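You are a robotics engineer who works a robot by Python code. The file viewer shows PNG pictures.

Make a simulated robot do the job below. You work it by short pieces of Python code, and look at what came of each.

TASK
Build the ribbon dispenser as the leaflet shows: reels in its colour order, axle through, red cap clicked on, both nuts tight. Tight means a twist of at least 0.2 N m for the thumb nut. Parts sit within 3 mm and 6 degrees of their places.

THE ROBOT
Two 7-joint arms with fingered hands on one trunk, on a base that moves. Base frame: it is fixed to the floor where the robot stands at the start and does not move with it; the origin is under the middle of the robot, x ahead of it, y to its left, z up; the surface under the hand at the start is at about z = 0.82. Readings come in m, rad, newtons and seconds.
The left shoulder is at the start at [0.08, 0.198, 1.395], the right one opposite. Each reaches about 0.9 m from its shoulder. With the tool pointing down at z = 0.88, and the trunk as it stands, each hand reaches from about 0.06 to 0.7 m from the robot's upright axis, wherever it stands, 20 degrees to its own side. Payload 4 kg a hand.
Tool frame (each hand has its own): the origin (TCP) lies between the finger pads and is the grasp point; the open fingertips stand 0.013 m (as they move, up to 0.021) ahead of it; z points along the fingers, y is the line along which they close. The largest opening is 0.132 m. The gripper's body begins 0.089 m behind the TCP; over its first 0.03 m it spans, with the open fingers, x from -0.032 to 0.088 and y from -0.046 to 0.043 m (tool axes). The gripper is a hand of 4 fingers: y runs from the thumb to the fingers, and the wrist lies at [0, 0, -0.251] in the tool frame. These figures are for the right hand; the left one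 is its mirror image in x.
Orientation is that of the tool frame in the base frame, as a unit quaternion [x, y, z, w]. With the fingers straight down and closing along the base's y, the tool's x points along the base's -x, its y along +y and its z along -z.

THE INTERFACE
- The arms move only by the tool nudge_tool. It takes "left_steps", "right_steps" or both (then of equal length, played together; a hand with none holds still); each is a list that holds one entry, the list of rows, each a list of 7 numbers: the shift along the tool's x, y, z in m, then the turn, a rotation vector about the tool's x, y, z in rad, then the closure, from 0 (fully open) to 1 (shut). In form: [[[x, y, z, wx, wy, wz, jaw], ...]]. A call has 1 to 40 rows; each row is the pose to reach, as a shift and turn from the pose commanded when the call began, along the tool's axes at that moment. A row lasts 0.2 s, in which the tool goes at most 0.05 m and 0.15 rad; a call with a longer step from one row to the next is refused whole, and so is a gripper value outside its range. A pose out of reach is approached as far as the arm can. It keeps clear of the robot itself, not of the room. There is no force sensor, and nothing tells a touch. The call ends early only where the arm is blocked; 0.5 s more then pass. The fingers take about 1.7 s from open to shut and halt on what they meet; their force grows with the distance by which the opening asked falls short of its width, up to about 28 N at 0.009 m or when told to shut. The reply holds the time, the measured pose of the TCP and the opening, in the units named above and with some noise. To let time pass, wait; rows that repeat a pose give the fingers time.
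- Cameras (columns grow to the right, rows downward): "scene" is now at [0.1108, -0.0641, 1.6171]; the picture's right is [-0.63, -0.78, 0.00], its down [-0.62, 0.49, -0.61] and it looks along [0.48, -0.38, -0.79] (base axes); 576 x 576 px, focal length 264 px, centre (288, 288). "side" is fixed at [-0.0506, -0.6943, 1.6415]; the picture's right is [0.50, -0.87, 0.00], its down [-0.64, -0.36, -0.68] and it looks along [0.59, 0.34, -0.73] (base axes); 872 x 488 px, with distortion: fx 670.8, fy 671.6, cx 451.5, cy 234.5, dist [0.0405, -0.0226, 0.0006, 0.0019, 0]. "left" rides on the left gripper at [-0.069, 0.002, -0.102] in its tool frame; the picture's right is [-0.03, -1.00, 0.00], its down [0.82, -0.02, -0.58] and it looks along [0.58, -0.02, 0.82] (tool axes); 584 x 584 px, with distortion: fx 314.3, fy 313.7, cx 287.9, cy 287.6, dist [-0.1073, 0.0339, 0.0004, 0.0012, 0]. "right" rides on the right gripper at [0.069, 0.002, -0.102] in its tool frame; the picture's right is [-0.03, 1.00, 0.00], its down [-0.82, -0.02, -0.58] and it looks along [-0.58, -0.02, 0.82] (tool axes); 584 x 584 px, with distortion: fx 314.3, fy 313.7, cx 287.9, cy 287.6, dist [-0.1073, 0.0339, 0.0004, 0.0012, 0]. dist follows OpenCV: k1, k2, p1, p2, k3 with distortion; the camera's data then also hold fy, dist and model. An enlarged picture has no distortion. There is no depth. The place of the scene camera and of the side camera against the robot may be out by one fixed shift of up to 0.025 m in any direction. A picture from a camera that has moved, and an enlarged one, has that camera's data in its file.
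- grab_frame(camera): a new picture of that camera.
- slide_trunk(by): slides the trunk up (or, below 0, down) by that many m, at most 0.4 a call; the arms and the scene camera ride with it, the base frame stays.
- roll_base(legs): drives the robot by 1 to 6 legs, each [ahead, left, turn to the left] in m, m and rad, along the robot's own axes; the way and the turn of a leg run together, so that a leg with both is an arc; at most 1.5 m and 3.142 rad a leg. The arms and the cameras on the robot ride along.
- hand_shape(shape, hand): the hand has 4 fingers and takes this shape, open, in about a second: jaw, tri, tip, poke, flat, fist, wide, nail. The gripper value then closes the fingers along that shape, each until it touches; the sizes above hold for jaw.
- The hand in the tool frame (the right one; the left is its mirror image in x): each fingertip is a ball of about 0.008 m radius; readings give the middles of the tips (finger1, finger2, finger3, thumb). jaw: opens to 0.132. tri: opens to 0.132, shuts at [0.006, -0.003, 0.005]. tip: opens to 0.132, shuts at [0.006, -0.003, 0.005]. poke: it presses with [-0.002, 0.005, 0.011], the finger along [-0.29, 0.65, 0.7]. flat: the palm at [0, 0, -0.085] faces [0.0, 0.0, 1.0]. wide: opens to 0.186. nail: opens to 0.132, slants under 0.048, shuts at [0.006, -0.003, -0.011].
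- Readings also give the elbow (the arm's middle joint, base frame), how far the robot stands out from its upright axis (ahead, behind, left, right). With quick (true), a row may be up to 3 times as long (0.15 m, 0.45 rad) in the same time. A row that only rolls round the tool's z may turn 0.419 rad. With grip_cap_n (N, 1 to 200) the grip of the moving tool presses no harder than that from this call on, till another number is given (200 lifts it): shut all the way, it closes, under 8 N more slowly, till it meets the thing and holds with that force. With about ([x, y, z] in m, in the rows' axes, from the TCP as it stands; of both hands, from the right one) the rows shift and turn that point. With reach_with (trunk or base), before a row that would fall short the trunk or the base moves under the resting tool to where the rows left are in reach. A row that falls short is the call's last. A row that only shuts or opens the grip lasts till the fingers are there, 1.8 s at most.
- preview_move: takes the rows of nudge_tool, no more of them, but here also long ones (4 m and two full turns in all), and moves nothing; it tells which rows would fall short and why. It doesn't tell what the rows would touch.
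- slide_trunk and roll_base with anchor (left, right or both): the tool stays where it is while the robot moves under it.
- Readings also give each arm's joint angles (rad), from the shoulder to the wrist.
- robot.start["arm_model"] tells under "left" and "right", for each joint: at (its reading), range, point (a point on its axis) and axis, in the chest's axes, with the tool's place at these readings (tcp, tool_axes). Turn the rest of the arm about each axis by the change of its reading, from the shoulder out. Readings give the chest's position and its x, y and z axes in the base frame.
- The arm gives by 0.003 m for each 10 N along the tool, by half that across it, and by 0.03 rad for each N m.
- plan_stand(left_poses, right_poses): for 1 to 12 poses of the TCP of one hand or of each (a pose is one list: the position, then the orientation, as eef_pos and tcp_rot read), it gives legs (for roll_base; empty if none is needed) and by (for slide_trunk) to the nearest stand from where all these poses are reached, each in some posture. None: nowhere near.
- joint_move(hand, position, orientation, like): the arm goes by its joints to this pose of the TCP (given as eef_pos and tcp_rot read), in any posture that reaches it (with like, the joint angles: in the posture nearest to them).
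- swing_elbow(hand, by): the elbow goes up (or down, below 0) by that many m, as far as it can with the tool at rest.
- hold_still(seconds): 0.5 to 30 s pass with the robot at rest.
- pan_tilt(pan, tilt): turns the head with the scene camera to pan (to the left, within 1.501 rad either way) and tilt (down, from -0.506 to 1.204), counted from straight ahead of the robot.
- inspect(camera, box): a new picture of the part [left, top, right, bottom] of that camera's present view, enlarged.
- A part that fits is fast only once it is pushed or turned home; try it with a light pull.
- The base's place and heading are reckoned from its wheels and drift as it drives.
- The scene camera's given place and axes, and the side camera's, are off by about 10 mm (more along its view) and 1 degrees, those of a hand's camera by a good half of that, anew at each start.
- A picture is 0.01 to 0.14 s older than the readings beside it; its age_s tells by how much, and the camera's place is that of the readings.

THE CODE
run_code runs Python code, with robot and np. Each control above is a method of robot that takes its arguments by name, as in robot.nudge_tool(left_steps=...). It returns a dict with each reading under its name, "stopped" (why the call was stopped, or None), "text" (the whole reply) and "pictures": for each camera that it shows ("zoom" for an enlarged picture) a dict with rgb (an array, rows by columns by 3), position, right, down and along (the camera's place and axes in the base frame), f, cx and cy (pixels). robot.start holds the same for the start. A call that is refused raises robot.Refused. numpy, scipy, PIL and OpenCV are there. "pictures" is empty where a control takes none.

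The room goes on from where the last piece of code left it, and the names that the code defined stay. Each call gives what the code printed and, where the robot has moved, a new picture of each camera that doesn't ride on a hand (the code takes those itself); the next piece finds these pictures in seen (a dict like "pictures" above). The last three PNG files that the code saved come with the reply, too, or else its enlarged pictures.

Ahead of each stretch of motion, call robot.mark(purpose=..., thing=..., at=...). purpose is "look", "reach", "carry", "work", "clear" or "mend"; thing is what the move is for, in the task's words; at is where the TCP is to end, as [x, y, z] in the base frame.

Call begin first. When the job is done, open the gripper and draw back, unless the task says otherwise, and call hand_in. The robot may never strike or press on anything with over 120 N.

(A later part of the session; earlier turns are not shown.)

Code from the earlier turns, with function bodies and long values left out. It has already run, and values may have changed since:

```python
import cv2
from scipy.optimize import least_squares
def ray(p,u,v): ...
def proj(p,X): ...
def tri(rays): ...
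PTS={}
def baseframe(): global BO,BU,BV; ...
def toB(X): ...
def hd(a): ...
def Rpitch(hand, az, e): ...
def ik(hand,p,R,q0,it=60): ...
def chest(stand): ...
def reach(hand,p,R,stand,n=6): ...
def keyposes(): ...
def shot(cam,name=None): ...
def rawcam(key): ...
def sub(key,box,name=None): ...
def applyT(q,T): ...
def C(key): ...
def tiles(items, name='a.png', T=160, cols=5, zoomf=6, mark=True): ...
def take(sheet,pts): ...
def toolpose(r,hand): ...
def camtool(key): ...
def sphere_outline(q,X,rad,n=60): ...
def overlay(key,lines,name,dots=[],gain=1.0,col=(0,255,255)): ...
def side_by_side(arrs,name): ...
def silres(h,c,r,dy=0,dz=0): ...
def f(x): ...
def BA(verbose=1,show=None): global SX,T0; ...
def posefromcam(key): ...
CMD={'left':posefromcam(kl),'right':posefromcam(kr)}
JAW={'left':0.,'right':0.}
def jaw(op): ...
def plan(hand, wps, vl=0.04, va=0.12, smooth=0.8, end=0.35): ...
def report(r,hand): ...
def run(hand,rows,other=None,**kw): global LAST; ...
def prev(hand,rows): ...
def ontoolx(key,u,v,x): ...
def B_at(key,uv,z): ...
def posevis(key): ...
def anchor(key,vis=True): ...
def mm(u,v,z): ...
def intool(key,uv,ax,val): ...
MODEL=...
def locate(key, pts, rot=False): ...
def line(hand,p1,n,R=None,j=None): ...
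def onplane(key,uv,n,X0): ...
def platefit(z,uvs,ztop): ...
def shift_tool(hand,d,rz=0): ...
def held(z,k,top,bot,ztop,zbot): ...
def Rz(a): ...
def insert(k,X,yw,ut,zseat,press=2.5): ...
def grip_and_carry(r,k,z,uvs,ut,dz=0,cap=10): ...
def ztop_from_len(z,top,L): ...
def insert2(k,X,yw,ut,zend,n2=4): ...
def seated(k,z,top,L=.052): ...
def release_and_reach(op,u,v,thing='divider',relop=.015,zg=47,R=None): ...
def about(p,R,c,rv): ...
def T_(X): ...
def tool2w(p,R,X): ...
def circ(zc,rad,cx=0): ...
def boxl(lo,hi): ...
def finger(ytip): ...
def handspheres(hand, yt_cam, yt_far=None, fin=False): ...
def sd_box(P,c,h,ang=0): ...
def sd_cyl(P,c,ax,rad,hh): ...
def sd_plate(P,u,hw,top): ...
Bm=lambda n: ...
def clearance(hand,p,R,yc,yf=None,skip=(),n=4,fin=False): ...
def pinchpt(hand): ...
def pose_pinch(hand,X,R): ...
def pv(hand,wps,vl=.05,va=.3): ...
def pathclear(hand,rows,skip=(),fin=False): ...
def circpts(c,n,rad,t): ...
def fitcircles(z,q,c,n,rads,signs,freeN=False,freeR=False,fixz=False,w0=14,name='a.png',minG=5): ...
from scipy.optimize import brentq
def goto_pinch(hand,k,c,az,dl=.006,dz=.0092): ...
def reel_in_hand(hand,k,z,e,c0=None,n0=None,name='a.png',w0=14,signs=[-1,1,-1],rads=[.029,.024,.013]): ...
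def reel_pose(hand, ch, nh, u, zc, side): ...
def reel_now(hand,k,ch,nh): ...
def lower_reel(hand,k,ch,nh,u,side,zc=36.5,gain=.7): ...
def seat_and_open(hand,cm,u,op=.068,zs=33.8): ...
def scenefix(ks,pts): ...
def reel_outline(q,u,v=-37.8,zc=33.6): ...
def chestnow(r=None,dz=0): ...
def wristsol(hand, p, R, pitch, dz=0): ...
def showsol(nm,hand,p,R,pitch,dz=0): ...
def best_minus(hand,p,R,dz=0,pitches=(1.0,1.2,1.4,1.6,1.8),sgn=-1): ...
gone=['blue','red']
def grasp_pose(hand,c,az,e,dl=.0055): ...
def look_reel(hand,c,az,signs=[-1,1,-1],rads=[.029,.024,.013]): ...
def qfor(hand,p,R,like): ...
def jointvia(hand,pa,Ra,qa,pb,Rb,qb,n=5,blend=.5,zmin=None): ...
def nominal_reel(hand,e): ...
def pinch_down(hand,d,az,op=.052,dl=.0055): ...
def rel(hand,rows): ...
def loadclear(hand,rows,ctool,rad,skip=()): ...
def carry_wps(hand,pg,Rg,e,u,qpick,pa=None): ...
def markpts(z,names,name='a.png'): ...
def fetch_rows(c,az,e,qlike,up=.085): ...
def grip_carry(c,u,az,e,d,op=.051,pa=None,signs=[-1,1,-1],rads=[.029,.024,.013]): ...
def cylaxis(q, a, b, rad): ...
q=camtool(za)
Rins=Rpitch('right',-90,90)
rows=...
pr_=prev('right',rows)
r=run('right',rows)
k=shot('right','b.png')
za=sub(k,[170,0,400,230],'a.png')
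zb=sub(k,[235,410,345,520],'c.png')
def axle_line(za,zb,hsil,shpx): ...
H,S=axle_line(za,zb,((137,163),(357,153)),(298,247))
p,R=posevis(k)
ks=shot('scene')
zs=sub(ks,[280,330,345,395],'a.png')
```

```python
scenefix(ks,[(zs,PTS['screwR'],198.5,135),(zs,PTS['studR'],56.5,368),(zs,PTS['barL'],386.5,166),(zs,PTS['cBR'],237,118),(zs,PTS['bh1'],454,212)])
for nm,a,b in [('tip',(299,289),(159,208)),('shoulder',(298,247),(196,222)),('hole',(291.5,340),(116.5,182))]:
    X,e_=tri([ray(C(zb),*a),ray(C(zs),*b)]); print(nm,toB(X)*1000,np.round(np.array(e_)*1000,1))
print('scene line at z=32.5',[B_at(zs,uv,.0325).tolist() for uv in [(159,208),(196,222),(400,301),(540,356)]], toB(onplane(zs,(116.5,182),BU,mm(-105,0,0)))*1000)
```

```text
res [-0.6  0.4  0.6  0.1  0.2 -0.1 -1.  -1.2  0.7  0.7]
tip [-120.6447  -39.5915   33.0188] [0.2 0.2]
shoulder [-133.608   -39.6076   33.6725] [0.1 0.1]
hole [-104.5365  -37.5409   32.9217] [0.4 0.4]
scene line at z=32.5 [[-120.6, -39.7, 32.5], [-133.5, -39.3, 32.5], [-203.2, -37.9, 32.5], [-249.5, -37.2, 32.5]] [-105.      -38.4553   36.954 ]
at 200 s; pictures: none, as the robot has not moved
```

```python
p,R=CMD['right']; head=p+R@H
p1,R1=about(p,R,head,np.array([0,0,-.0078])); p1=p1+[0,0,.0008]+.0002*BV
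robot.mark(purpose='work',thing='axle',at=mm(-133,-37.8,38).tolist())
rows=line('right',p1+.006*BU,2,R1); c0=CMD['right']; CMD['right']=rows[-1][:2]; rows+=line('right',p1+.040*BU,6); CMD['right']=c0
r=run('right',rows)
k=shot('right'); za=sub(k,[170,0,400,230],'b.png'); zb=sub(k,[225,385,355,515],'c.png')
ks=shot('scene'); zs=sub(ks,[255,320,320,385],'a.png')
```

```text
t=201.6 right stop=None B=[-238.7  -37.2   37.9] err(uvz)=[ 0.3 -0.1 -0.9] rot=[ 5.  3. -3.] gap=0.0135 q=[-0.223, -0.679, 0.778, 1.693, 0.813, -2.25, -1.702]
at 202 s; pictures: scene, side, b.png, c.png, a.png
```

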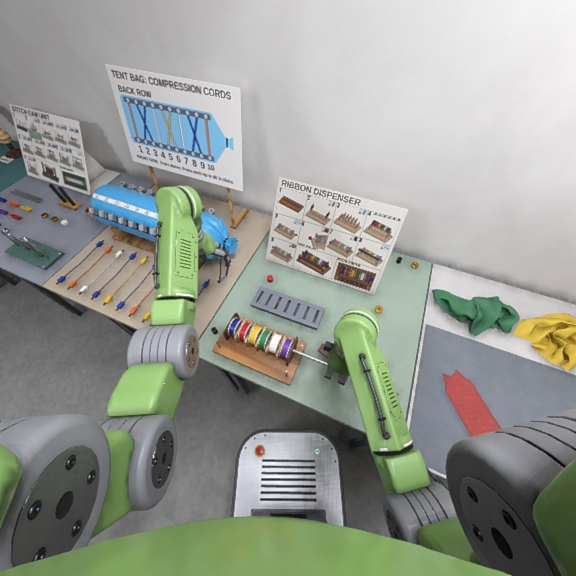

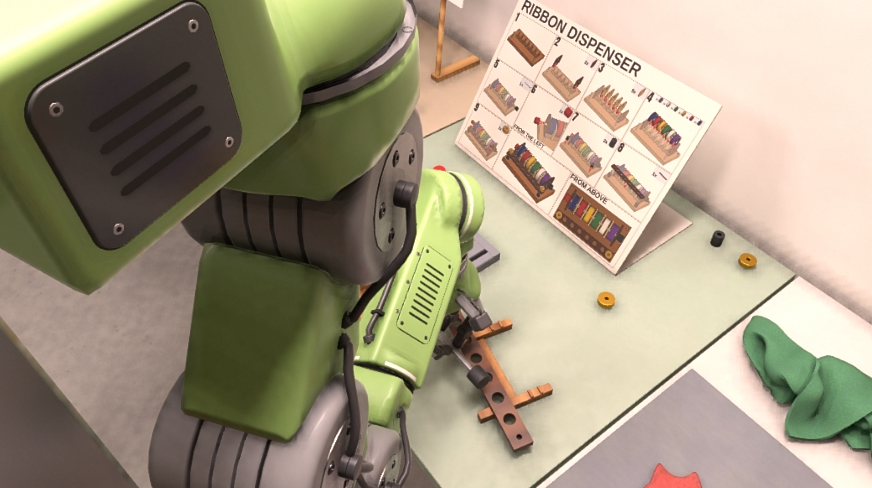

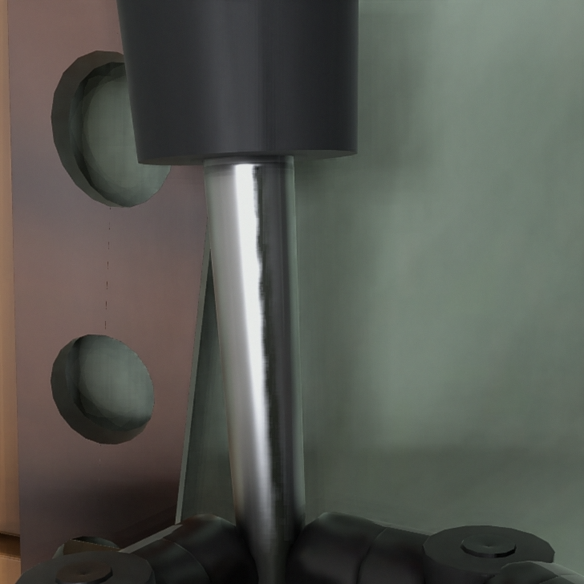

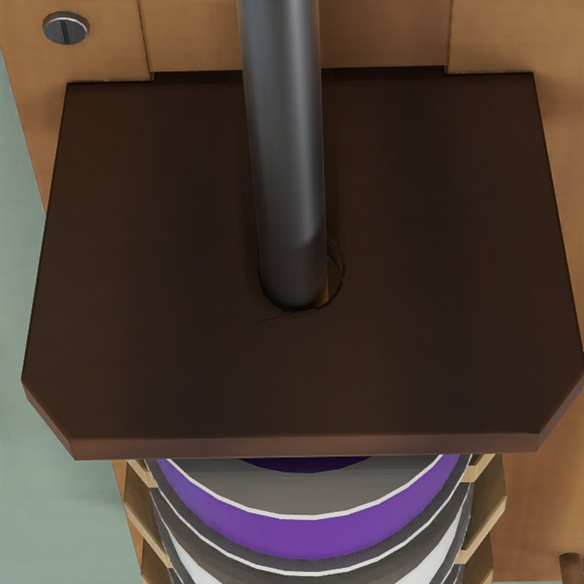

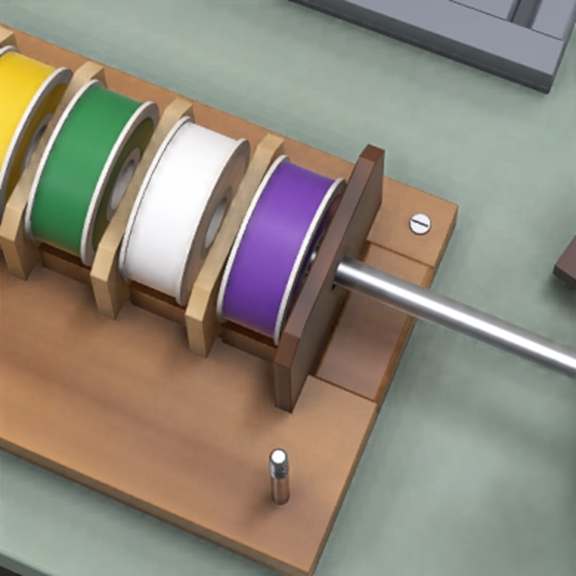

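```python
locate(k,[(zb,'screwR',66,28),(zb,'d7bfR',67,83),(zb,'d7bnR',533,72)])
hole=onplane(zb,(302,270),BU,mm(-105,0,0)); ax=onplane(zb,(293.5,276),BU,mm(-105,0,0)); print('hole',toB(hole)*1000,'axle there',toB(ax)*1000)
p,R=posevis(k); print('B: head',toB(p+R@H)*1000,'shoulder',toB(p+R@S)*1000)
scenefix(ks,[(zs,PTS['screwR'],419.5,224),(zs,PTS['studR'],278.5,456),(zs,PTS['cBR'],459,206)])
print('scene line at z=34',[B_at(zs,uv,.034).tolist() for uv in [(345,273),(450,315),(570,361)]])
```

```text
res [ 0.2  2.9 -0.8 -1.9  0.5 -1.2] extra [-0.7 -0.9 -0.2  0.6 -0.5 -0.6] TCP [-238.4  -37.2   38. ]
hole [-105.      -37.9611   33.049 ] axle there [-105.      -36.6787   33.9189]
B: head [-304.2684  -36.8699   33.8032] shoulder [-89.4712 -36.7814  32.6932]
res [ 0.5 -0.1  0.4  0.6 -0.9 -0.6]
scene line at z=34 [[-106.9, -37.4, 34.0], [-143.8, -37.1, 34.0], [-184.8, -36.1, 34.0]]
at 202 s; pictures: none, as the robot has not moved
```

```python
p,R=CMD['right']; p1=p-.0012*BV-[0,0,.0006]
rows=[(p1+.003*BU,R,1.0)]; c0=CMD['right']; CMD['right']=rows[-1][:2]; rows+=line('right',p1+.052*BU,7); CMD['right']=c0
r=run('right',rows)
k=shot('right'); za=sub(k,[170,0,400,230],'b.png'); zb=sub(k,[200,310,380,490],'c.png')
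ks=shot('scene'); zs=sub(ks,[240,315,320,395],'a.png')
```

```text
t=203.6 right stop=None B=[-186.2  -39.1   38.7] err(uvz)=[ 0.8 -0.8  0.5] rot=[ 3.  2. -3.] gap=0.0135 q=[-0.375, -0.583, 0.812, 1.569, 0.817, -2.257, -1.545]
at 204 s; pictures: scene, side, b.png, c.png, a.png
```

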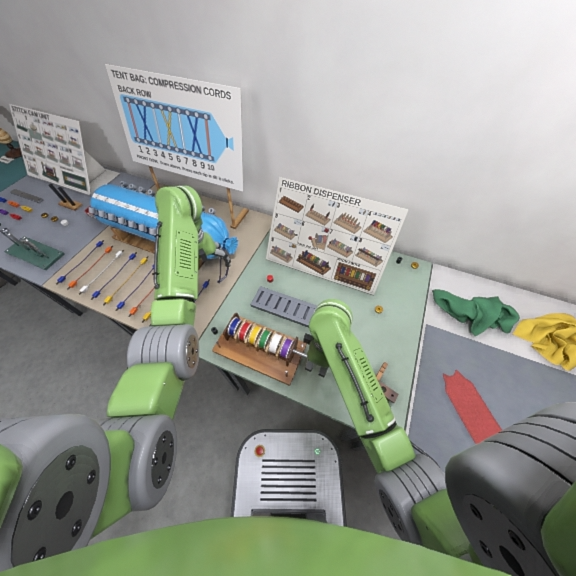

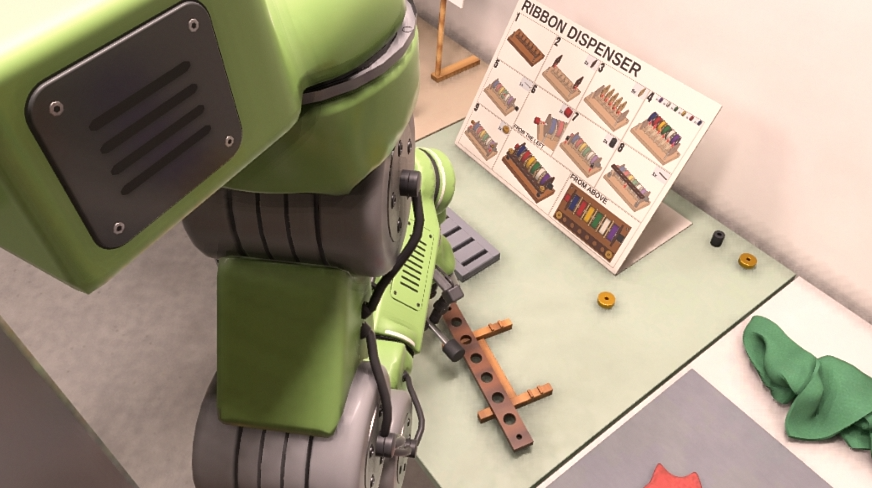

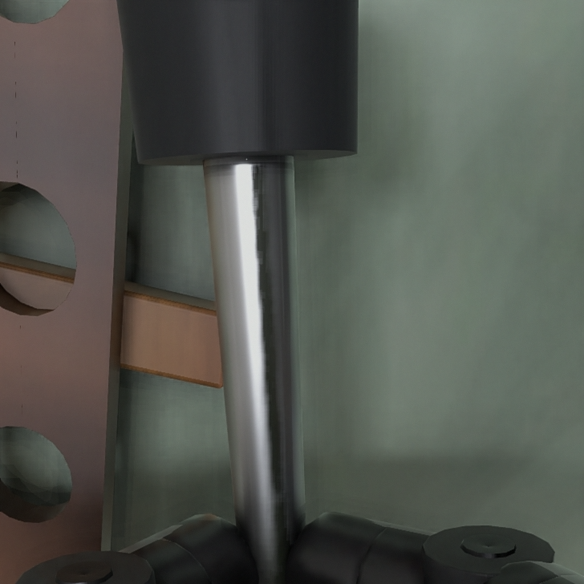

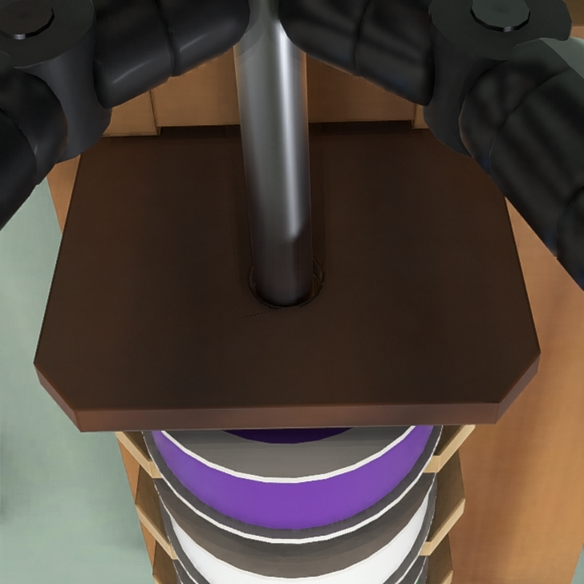

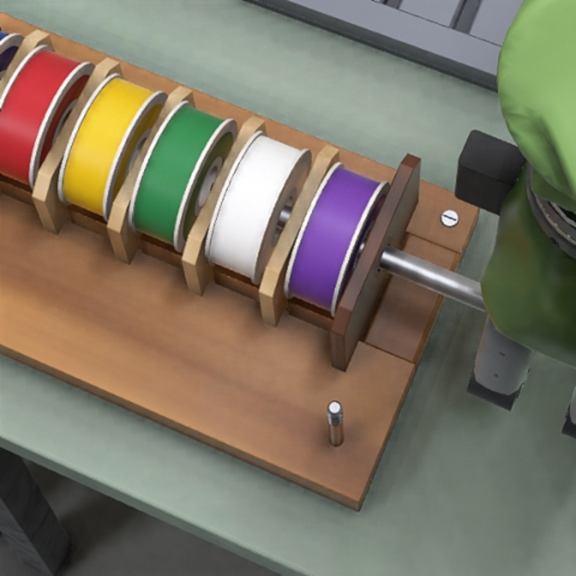

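```python
p,R=CMD['right']; p1=p-.0003*BV-[0,0,.0005]
rows=[(p1+.004*BU,R,1.0)]; c0=CMD['right']; CMD['right']=rows[-1][:2]; rows+=line('right',p1+.050*BU,6); CMD['right']=c0
r=run('right',rows)
k=shot('right','b.png'); zb=sub(k,[170,200,400,430],'c.png')
ks=shot('scene'); zs=sub(ks,[215,305,310,385],'a.png')
```

```text
t=206.2 right stop=None B=[-137.   -38.6   38.3] err(uvz)=[-0.   0.   0.6] rot=[ 2.  4. -3.] gap=0.0134 q=[-0.485, -0.468, 0.822, 1.443, 0.813, -2.251, -1.438]
at 206 s; pictures: scene, side, b.png, c.png, a.png
```

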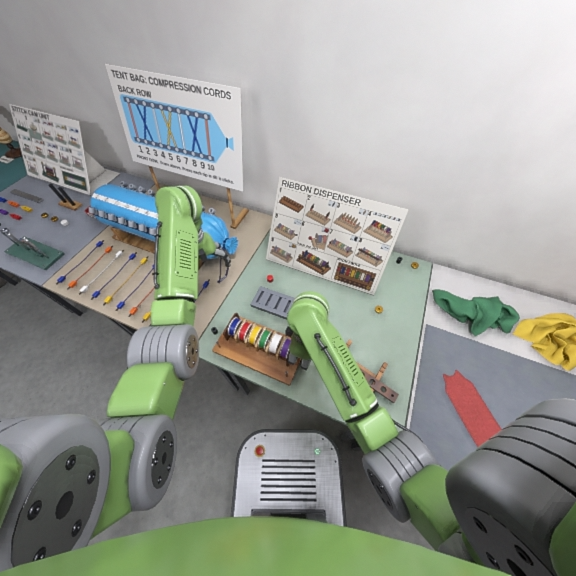

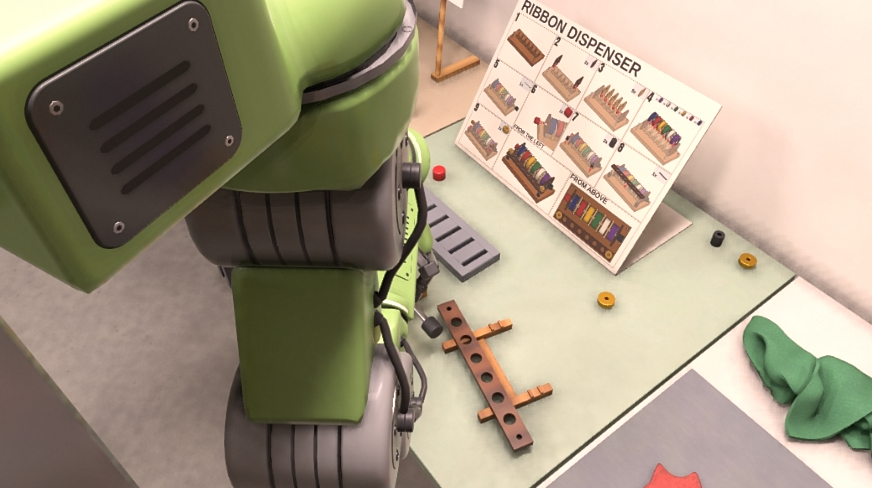

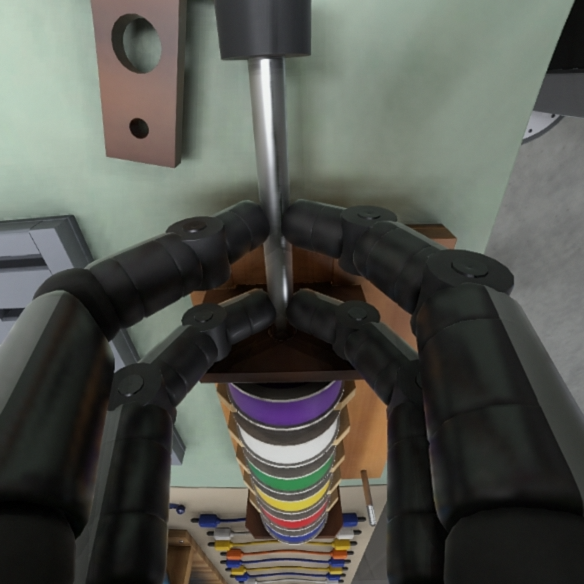

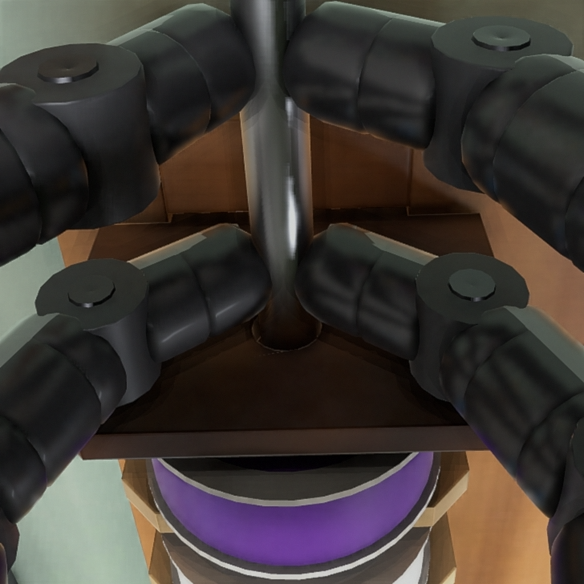

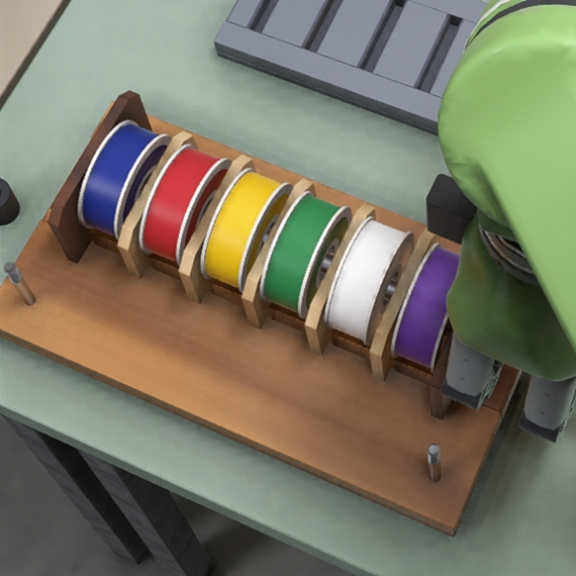

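```python
p,R=CMD['right']; p=p-[0,0,.001]
r=run('right',[(p,R,1.0),(p,R,jaw(.036))])
k=shot('right'); za=sub(k,[170,0,400,230],'b.png')
ks=shot('scene'); zs=sub(ks,[215,305,310,385],'a.png')
```

```text
t=207.6 right stop=None B=[-136.9  -38.7   37.9] err(uvz)=[ 0.1 -0.1  1.2] rot=[ 2.  4. -3.] gap=0.035 q=[-0.485, -0.468, 0.82, 1.442, 0.812, -2.248, -1.438]
at 208 s; pictures: scene, side, b.png, a.png
```

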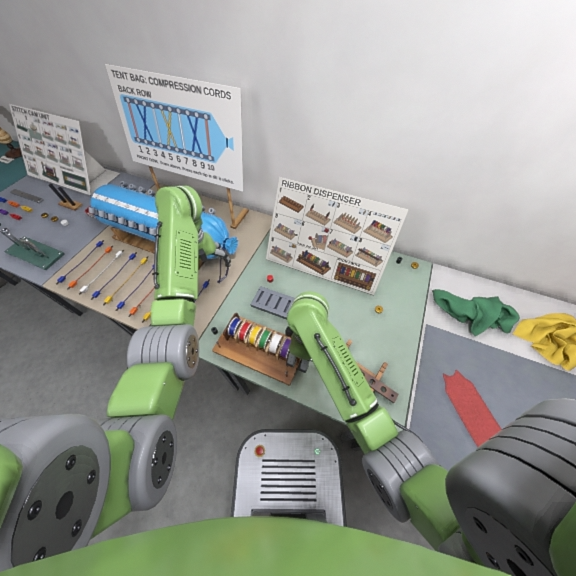

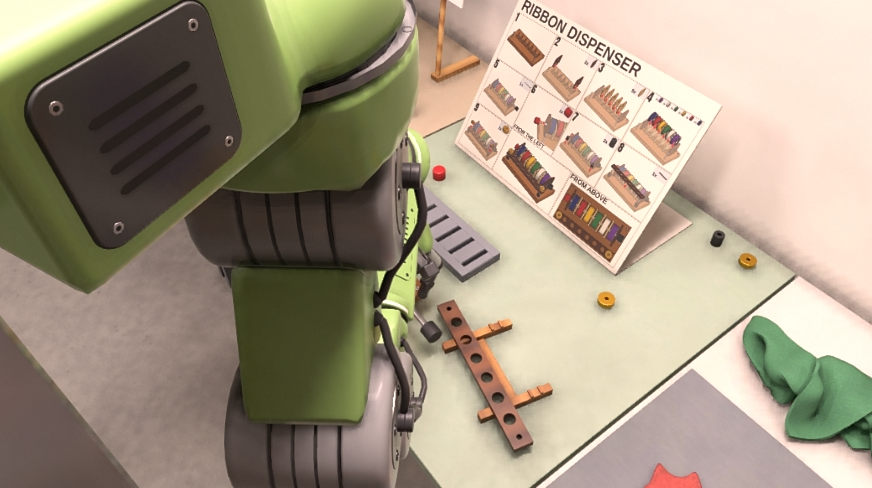

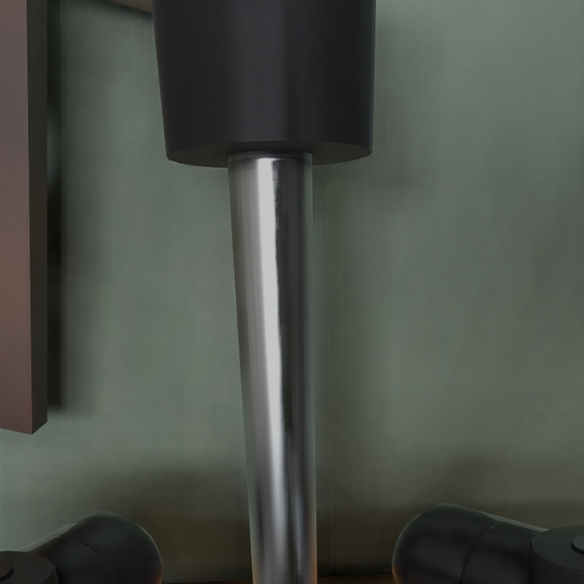

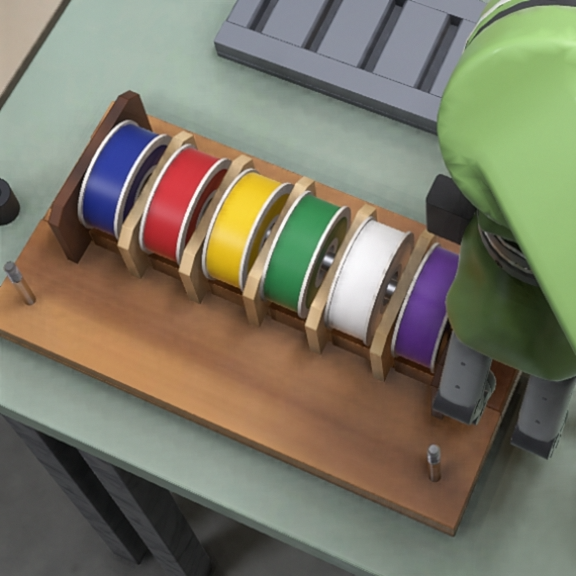

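```python
o,d,s=cylaxis(camtool(za),(167,157),(372,150),.01188); Hn=o+d*.01188/s; print(Hn*1000)
p,R=CMD['right']; hc=p+R@(Hn+[.0125,0,.0008]); print('head centre',toB(hc)*1000)
pg=pose_pinch('right',hc,R)
robot.mark(purpose='reach',thing='axle head',at=pg.tolist())
rows=plan('right',[(p-.03*BU+(pg-p)*[0,0,.6],R,jaw(.04),.6),(pg,R,jaw(.04),.6)],smooth=.5)
print(pathclear('right',rows,skip=gone+['axle']))
r=run('right',rows)
k=shot('right'); zb=sub(k,[190,220,390,420],'b.png')
```

```text
[66.5138  1.2362 11.5246]
head centre [-215.9965  -40.4391   24.3754]
[(10.6, 4, 'bar', 'fingerCam'), (11.2, 3, 'bar', 'fingerCam')]
t=209.2 right stop=None B=[-235.1  -39.5   29.2] err(uvz)=[-1.1  1.  -0.2] rot=[ 7.  4. -2.] gap=0.0393 q=[-0.243, -0.681, 0.78, 1.665, 0.784, -2.201, -1.712]
at 209 s; pictures: scene, side, b.png
```

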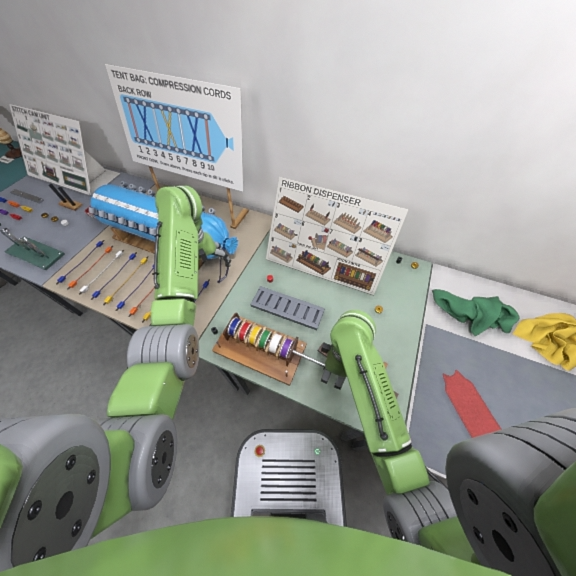

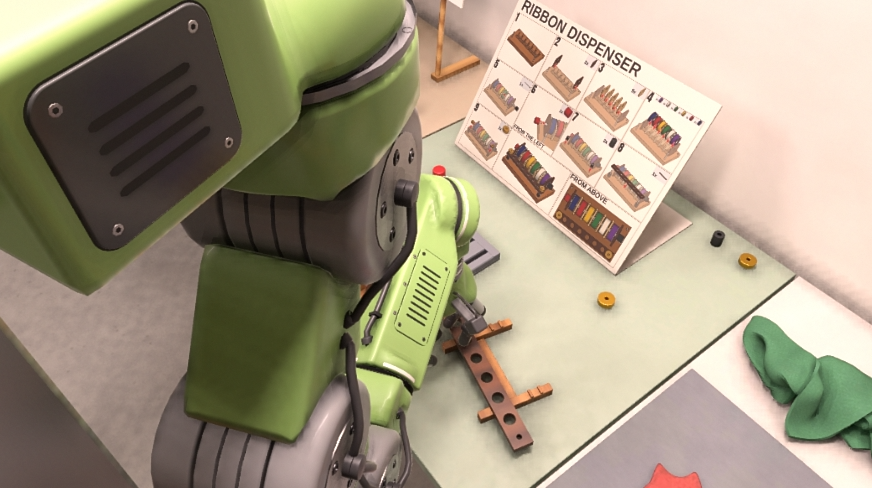

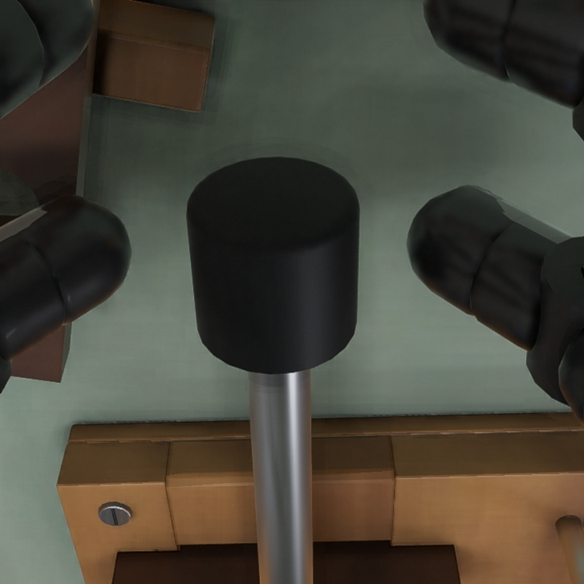

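```python
q=camtool(zb)
def sil_fit(q,pts,c0,ax,rad,L):
    # cylinder of known size and axis: fit the centre of its near end from outline pixels
    t=np.linspace(0,2*np.pi,120)
    def f(x):
        P=np.vstack([proj(q,circpts(c0+x+ax*l,ax,rad,t)) for l in(0,L)]).astype(np.float32); hull=cv2.convexHull(P)
        return [cv2.pointPolygonTest(hull,(float(u),float(v)),True) for u,v in pts]
    s=least_squares(f,np.zeros(3),diff_step=None,x_scale=.001,jac=lambda x:np.array([(np.array(f(x+e))-np.array(f(x-e)))/4e-4 for e in np.eye(3)*2e-4]).T)
    print('outline res',np.round(s.fun,1)); return c0+s.x
ax=np.array([1,0,.06]); ax/=np.linalg.norm(ax)
Hn=sil_fit(q,[(187,215),(192,275),(197,328),(215,356),(276,373),(335,357),(356,322),(358,270),(359,215)],np.array([-.030,0,.005]),ax,.01188,.022); print('head face (tool)',Hn*1000,'middle',(Hn+.012*ax)*1000)
```

```text
outline res [ 0.9 -0.3 -0.8 -0.   0.6 -0.8  0.8 -0.2 -0.2]
head face (tool) [-30.6823   0.7741   3.6685] middle [-18.7038   0.7741   4.3872]
at 209 s; pictures: none, as the robot has not moved
```

```python
locate(k,[(zb,'screwR',115,514),(zb,'cBR',57,486),(zb,'d7bfR',117,550),(zb,'d7bnR',456,546)])
pvis,Rvis=posevis(k); CMD['right']=(pvis,CMD['right'][1])
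p,R=shift_tool('right',[0,.0008,0])
r=run('right',[(p,R,jaw(.028)),(p,R,jaw(.015))]); print(r['right_fingertips'])
hm=p+R@np.array([-.0187,0,.0044]); print(toB(hm)*1000)
p1,R1=about(p,R,hm,-.06*BV); u_,v_,z_=toB(hm)*1000; p1=p1+(mm(u_,-37.9,32.8)-hm)
robot.mark(purpose='work',thing='axle',at=(p1+.097*BU).tolist())
r=run('right',line('right',p1,3,R1))
k=shot('right'); zb=sub(k,[170,230,410,470],'b.png')
ks=shot('scene'); zs=sub(ks,[215,305,310,385],'a.png')
```

```text
res [ 1.2  1.4 -1.1 -0.4  0.   0.8 -0.2 -1.9] extra [-0.5 -0.6  0.3  0.3 -0.5 -0.9] TCP [-233.1  -39.7   28.9]
t=211.1 right stop=None B=[-234.3  -40.8   28.3] err(uvz)=[-1.2 -0.3 -0.6] rot=[ 5.  3. -2.] gap=0.0159 q=[-0.246, -0.682, 0.78, 1.667, 0.78, -2.199, -1.71]
[[0.018, 0.0118, 0.0041], [-0.018, 0.0182, 0.0057], [-0.0179, -0.0193, 0.0063], [0.0178, -0.0145, 0.0052]]
[-214.3856  -40.3249   24.4828]
t=212.2 right stop=None B=[-234.   -38.5   38.2] err(uvz)=[-1.2 -0.5 -0.1] rot=[-0.  2. -2.] gap=0.0156 q=[-0.29, -0.672, 0.831, 1.621, 0.792, -2.293, -1.616]
at 212 s; pictures: scene, side, b.png, a.png
```

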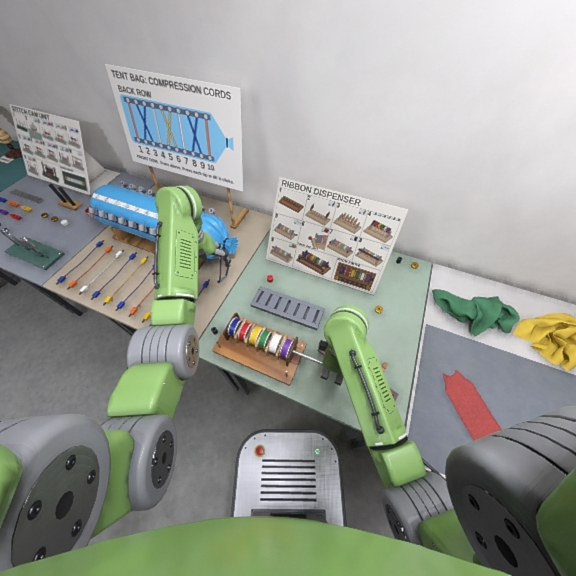

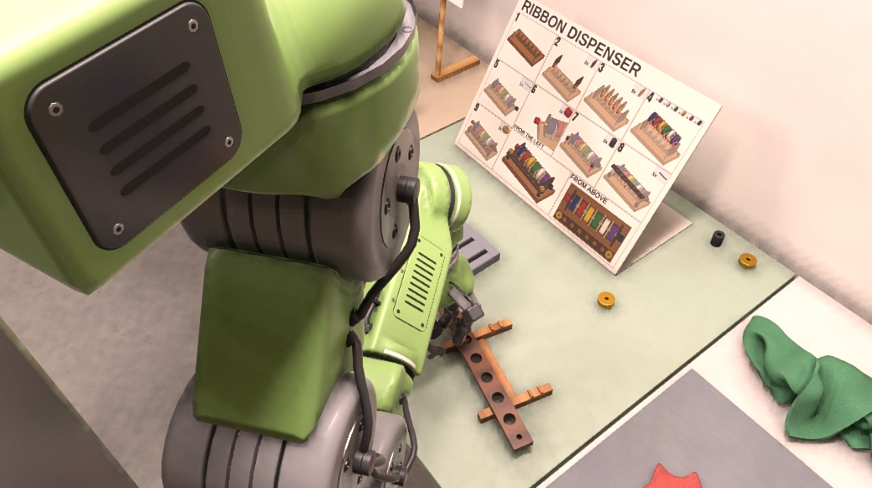

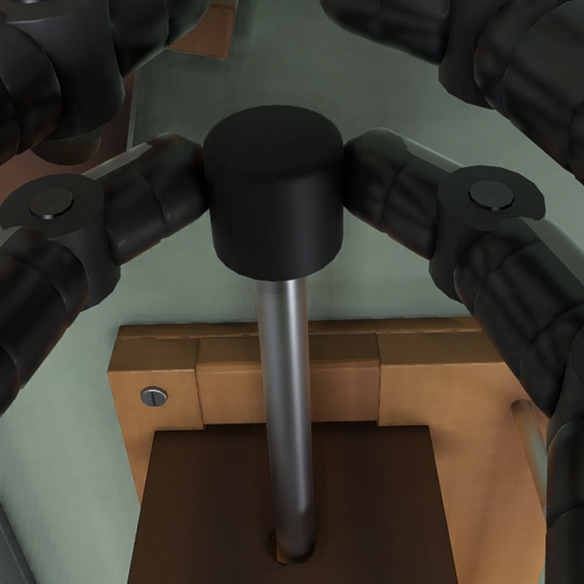

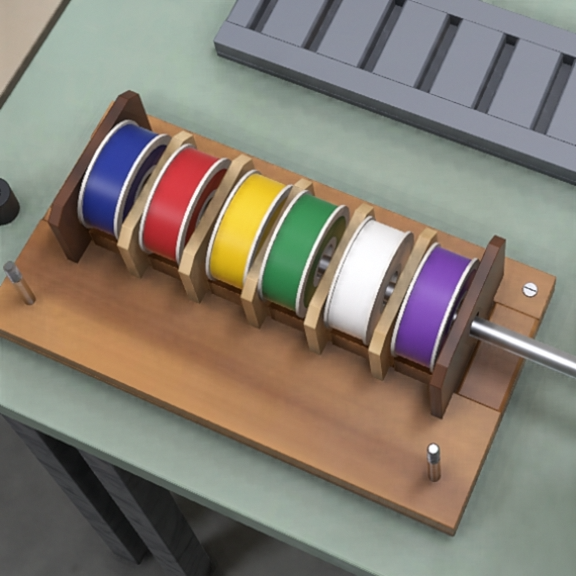

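```python
import inspect as _ins
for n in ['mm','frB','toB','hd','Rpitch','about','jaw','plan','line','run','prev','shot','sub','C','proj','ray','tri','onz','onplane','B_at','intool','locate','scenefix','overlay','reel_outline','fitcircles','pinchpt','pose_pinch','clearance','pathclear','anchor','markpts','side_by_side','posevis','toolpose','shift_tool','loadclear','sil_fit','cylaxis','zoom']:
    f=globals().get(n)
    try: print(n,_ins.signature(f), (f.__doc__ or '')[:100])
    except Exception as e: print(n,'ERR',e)
print(CMD['right'][0],toB(CMD['right'][0]),JAW)
print([k for k in PTS])
```

```text
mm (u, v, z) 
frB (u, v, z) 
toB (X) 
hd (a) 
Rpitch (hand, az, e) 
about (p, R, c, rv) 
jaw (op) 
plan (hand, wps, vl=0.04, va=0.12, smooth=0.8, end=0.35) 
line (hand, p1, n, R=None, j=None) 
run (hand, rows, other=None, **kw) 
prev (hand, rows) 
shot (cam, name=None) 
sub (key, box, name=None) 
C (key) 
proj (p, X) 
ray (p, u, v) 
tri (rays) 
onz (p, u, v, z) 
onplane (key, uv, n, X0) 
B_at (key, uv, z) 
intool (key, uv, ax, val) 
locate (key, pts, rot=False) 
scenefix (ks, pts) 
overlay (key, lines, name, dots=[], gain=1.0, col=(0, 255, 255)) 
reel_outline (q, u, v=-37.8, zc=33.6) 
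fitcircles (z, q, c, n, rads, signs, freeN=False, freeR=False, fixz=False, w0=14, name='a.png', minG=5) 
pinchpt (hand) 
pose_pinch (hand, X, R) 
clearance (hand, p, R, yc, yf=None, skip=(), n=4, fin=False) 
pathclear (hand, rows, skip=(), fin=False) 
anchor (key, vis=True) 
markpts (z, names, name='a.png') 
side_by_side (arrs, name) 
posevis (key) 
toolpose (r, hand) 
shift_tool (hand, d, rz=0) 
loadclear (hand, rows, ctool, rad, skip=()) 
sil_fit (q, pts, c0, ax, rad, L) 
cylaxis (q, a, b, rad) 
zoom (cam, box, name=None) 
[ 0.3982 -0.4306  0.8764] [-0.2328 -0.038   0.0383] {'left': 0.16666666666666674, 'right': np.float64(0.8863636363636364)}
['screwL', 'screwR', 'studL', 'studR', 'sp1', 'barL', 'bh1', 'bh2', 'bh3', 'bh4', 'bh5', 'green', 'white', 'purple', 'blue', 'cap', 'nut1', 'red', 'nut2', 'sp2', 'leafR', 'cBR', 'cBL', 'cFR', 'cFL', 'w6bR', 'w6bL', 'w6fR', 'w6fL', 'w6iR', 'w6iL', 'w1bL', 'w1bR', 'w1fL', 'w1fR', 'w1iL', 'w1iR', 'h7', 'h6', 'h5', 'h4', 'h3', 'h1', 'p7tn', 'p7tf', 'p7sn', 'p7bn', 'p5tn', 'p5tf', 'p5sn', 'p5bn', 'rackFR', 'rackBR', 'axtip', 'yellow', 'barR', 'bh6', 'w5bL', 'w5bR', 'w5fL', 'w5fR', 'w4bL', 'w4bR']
at 212 s; pictures: none, as the robot has not moved
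```

```python
ks=shot('scene'); zs=sub(ks,[215,305,310,385],'zs.png')
kl=shot('left','l.png'); k=shot('right','r.png')
print(ks,zs,kl,k)
print(C(ks).keys())
print(reel_outline(C(zs),0)[:1] if False else '')
```

```text
scene312 z313 left314 right315
dict_keys(['position', 'right', 'down', 'along', 'f', 'cx', 'cy', 'age_s', 'rgb'])
at 212 s; pictures: zs.png, l.png, r.png
```

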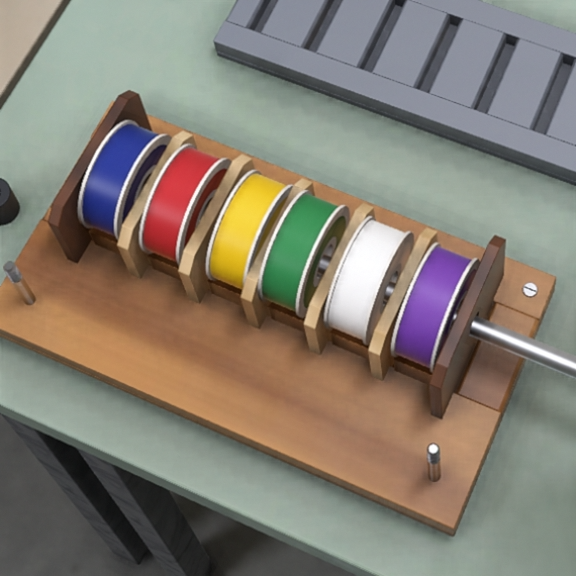

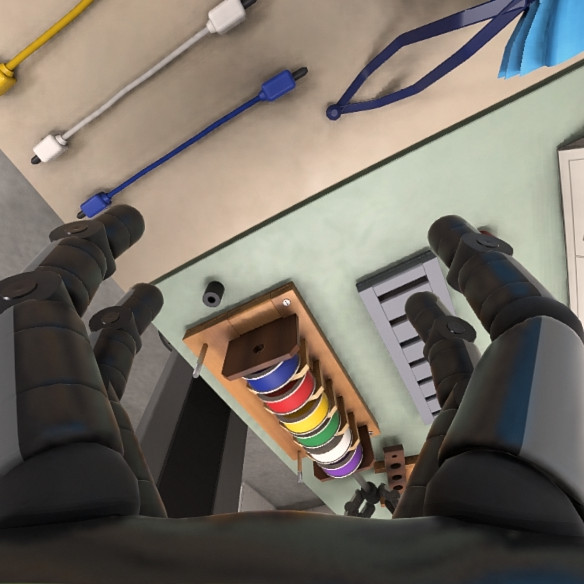

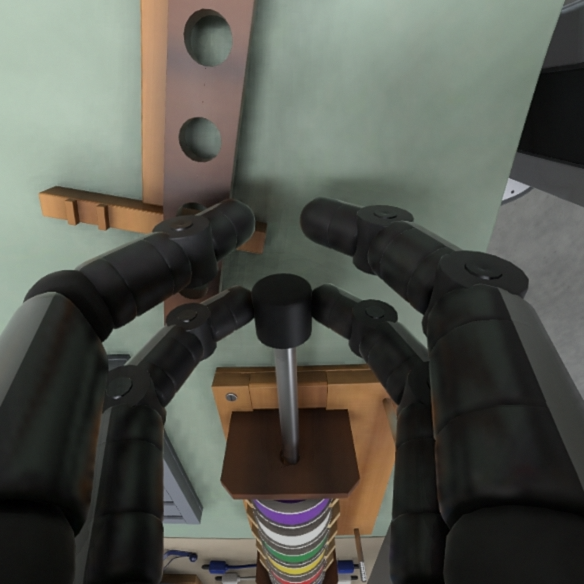

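```python
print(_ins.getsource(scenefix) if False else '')
r=scenefix(ks,[(zs,PTS['studL'],11,267),(zs,PTS['studR'],433,449),(zs,PTS['screwR'],530,290),(zs,PTS['cBR'],555,277)])
print(r)
try:
    ro=reel_outline(C(zs),17)
    print(type(ro),len(ro),np.array(ro[0]).shape, np.array(ro[0])[:2])
except Exception as e: print('E',e)
print(PTS['studL'],toB(PTS['studL']))
```

```text
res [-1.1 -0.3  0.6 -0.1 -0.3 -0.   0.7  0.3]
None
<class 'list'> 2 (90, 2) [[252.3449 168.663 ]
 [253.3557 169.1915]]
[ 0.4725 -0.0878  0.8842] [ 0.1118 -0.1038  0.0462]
at 212 s; pictures: none, as the robot has not moved
```

```python
import cv2
from PIL import Image
def draw(key,polys,name,scale=2,box=None,col=(0,255,255),dots=[]):
    q=C(key); im=q['rgb'].copy()
    im=cv2.resize(im,None,fx=scale,fy=scale,interpolation=cv2.INTER_CUBIC)
    for P in polys:
        P=np.array(P,float)
        if P.shape[1]==3: P=np.array([proj(q,X) for X in P])
        cv2.polylines(im,[np.round(((P+0.5)*scale-0.5)*16).astype(np.int32)],False,col,1,cv2.LINE_AA,4)
    for X in dots:
        P=np.array(proj(q,X)) if len(X)==3 else np.array(X,float)
        cv2.circle(im,tuple(np.round(((P+0.5)*scale-0.5)*16).astype(int)),3*16,(255,0,255),1,cv2.LINE_AA,4)
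    if box is not None: im=im[box[1]*scale:box[3]*scale,box[0]*scale:box[2]*scale]
    Image.fromarray(im).save(name)
polys=[]
for u in [85,51,17,-17,-51,-85]: polys+=reel_outline(C(zs),u)
draw(zs,polys,'a.png',scale=2,box=[40,80,540,430])
```

```text
at 212 s; pictures: a.png
```

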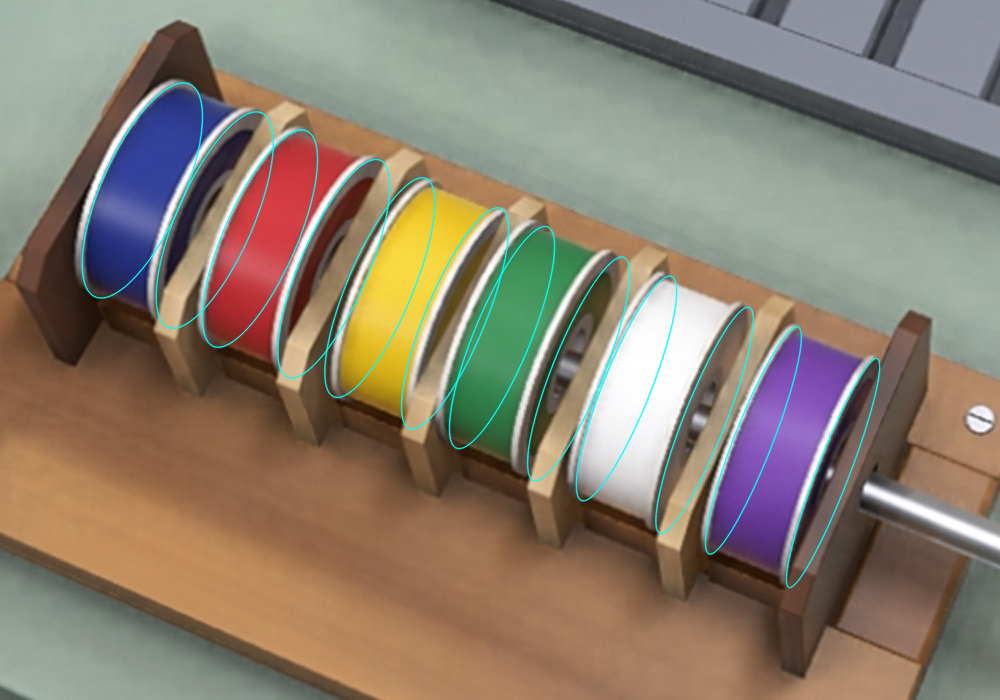

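```python
zb=sub(k,[240,330,340,480],'zb.png')
zc=sub(k,[205,360,405,560],'zc.png')
zs2=sub(ks,[280,325,350,395],'zs2.png')
print(C(zb)['rgb'].shape)
```

```text
(584, 584, 3)
at 212 s; pictures: zb.png, zc.png, zs2.png
```

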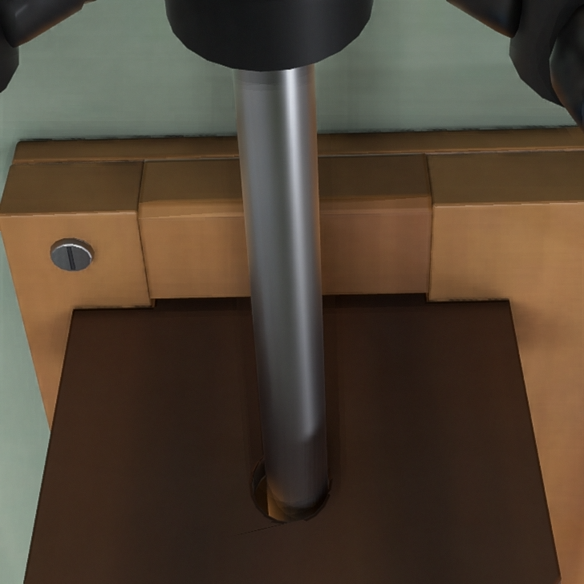

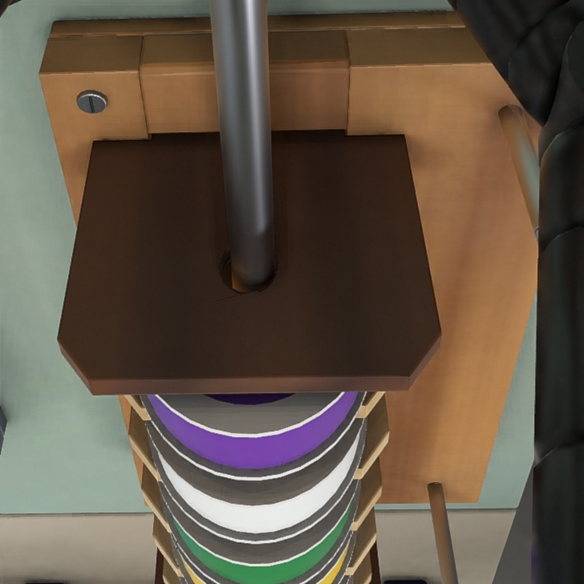

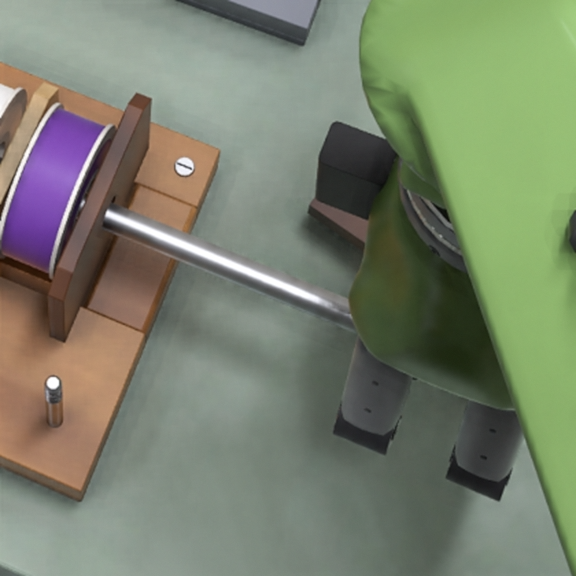

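```python
print({n:np.round(toB(v)*1000,1).tolist() if np.abs(v).max()<2 else v for n,v in MODEL.items() if n.startswith('d7') or n.startswith('c') or n.startswith('s') or n.startswith('w6')})
import dis
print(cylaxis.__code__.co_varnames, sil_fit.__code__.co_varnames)
```

```text
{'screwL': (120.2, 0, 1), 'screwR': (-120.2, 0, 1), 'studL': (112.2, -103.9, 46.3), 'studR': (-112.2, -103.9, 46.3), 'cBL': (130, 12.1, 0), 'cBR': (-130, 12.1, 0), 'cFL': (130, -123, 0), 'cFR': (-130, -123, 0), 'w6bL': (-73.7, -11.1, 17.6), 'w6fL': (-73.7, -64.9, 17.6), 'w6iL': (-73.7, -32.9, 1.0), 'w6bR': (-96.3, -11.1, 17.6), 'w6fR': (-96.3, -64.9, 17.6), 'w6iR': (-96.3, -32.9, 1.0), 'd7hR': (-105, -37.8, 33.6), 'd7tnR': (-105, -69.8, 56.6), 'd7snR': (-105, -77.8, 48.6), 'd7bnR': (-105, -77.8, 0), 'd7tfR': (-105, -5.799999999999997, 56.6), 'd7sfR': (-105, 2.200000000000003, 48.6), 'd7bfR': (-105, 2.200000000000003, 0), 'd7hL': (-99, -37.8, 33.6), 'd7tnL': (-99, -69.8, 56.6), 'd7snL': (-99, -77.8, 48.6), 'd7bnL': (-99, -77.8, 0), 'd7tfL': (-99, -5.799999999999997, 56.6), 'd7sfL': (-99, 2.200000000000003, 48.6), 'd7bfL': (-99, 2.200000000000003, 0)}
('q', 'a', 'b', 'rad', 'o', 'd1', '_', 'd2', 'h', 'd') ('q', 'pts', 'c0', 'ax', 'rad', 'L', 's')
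at 212 s; pictures: none, as the robot has not moved
```

```python
res=locate(k,[(zb,'screwR',71,254),(zb,'d7bfR',73,309),(zb,'d7bnR',510,299),(zc,'d7sfR',58,339),(zc,'d7snR',440,332),(zc,'d7tfR',90,379),(zc,'d7tnR',411,376),(zc,'studL',434,486)])
print(res)
q=C(zb)
ax=[[mm(u,-37.8+s*5,33.6) for u in (-200,-105)] for s in (-1,1)]
circ=lambda u,v,z,r:[mm(u,v+r*np.cos(t),z+r*np.sin(t)) for t in np.linspace(0,2*np.pi,60)]
draw(zb,ax+[circ(-105,-37.8,33.6,6.35),circ(-202,-37.8,33.6,12)],'a.png',scale=2,box=[150,0,450,584])
q=C(zs2)
print(q['position'],C(zs)['position'],C(ks)['position'])
```

```text
res [  6.2   4.3   4.6  -8.  -15.5 -13.1  10.7  -4.3  -9.9  -9.8  10.4  -4.2 -11.  -11.5   7.6  77.3] extra [ -2.3 -20.1  -2.2 -78.3  18.6  10.1] TCP [-243.5  -38.8   34.4]
(array([ 0.3933, -0.4402,  0.8725]), array([[-0.3979, -0.9174, -0.0107],
       [-0.9172,  0.3975,  0.0271],
       [-0.0206,  0.0206, -0.9996]]))
[ 0.1825 -0.3055  1.62  ] [ 0.1825 -0.3055  1.62  ] [ 0.1825 -0.3055  1.62  ]
at 212 s; pictures: a.png
```

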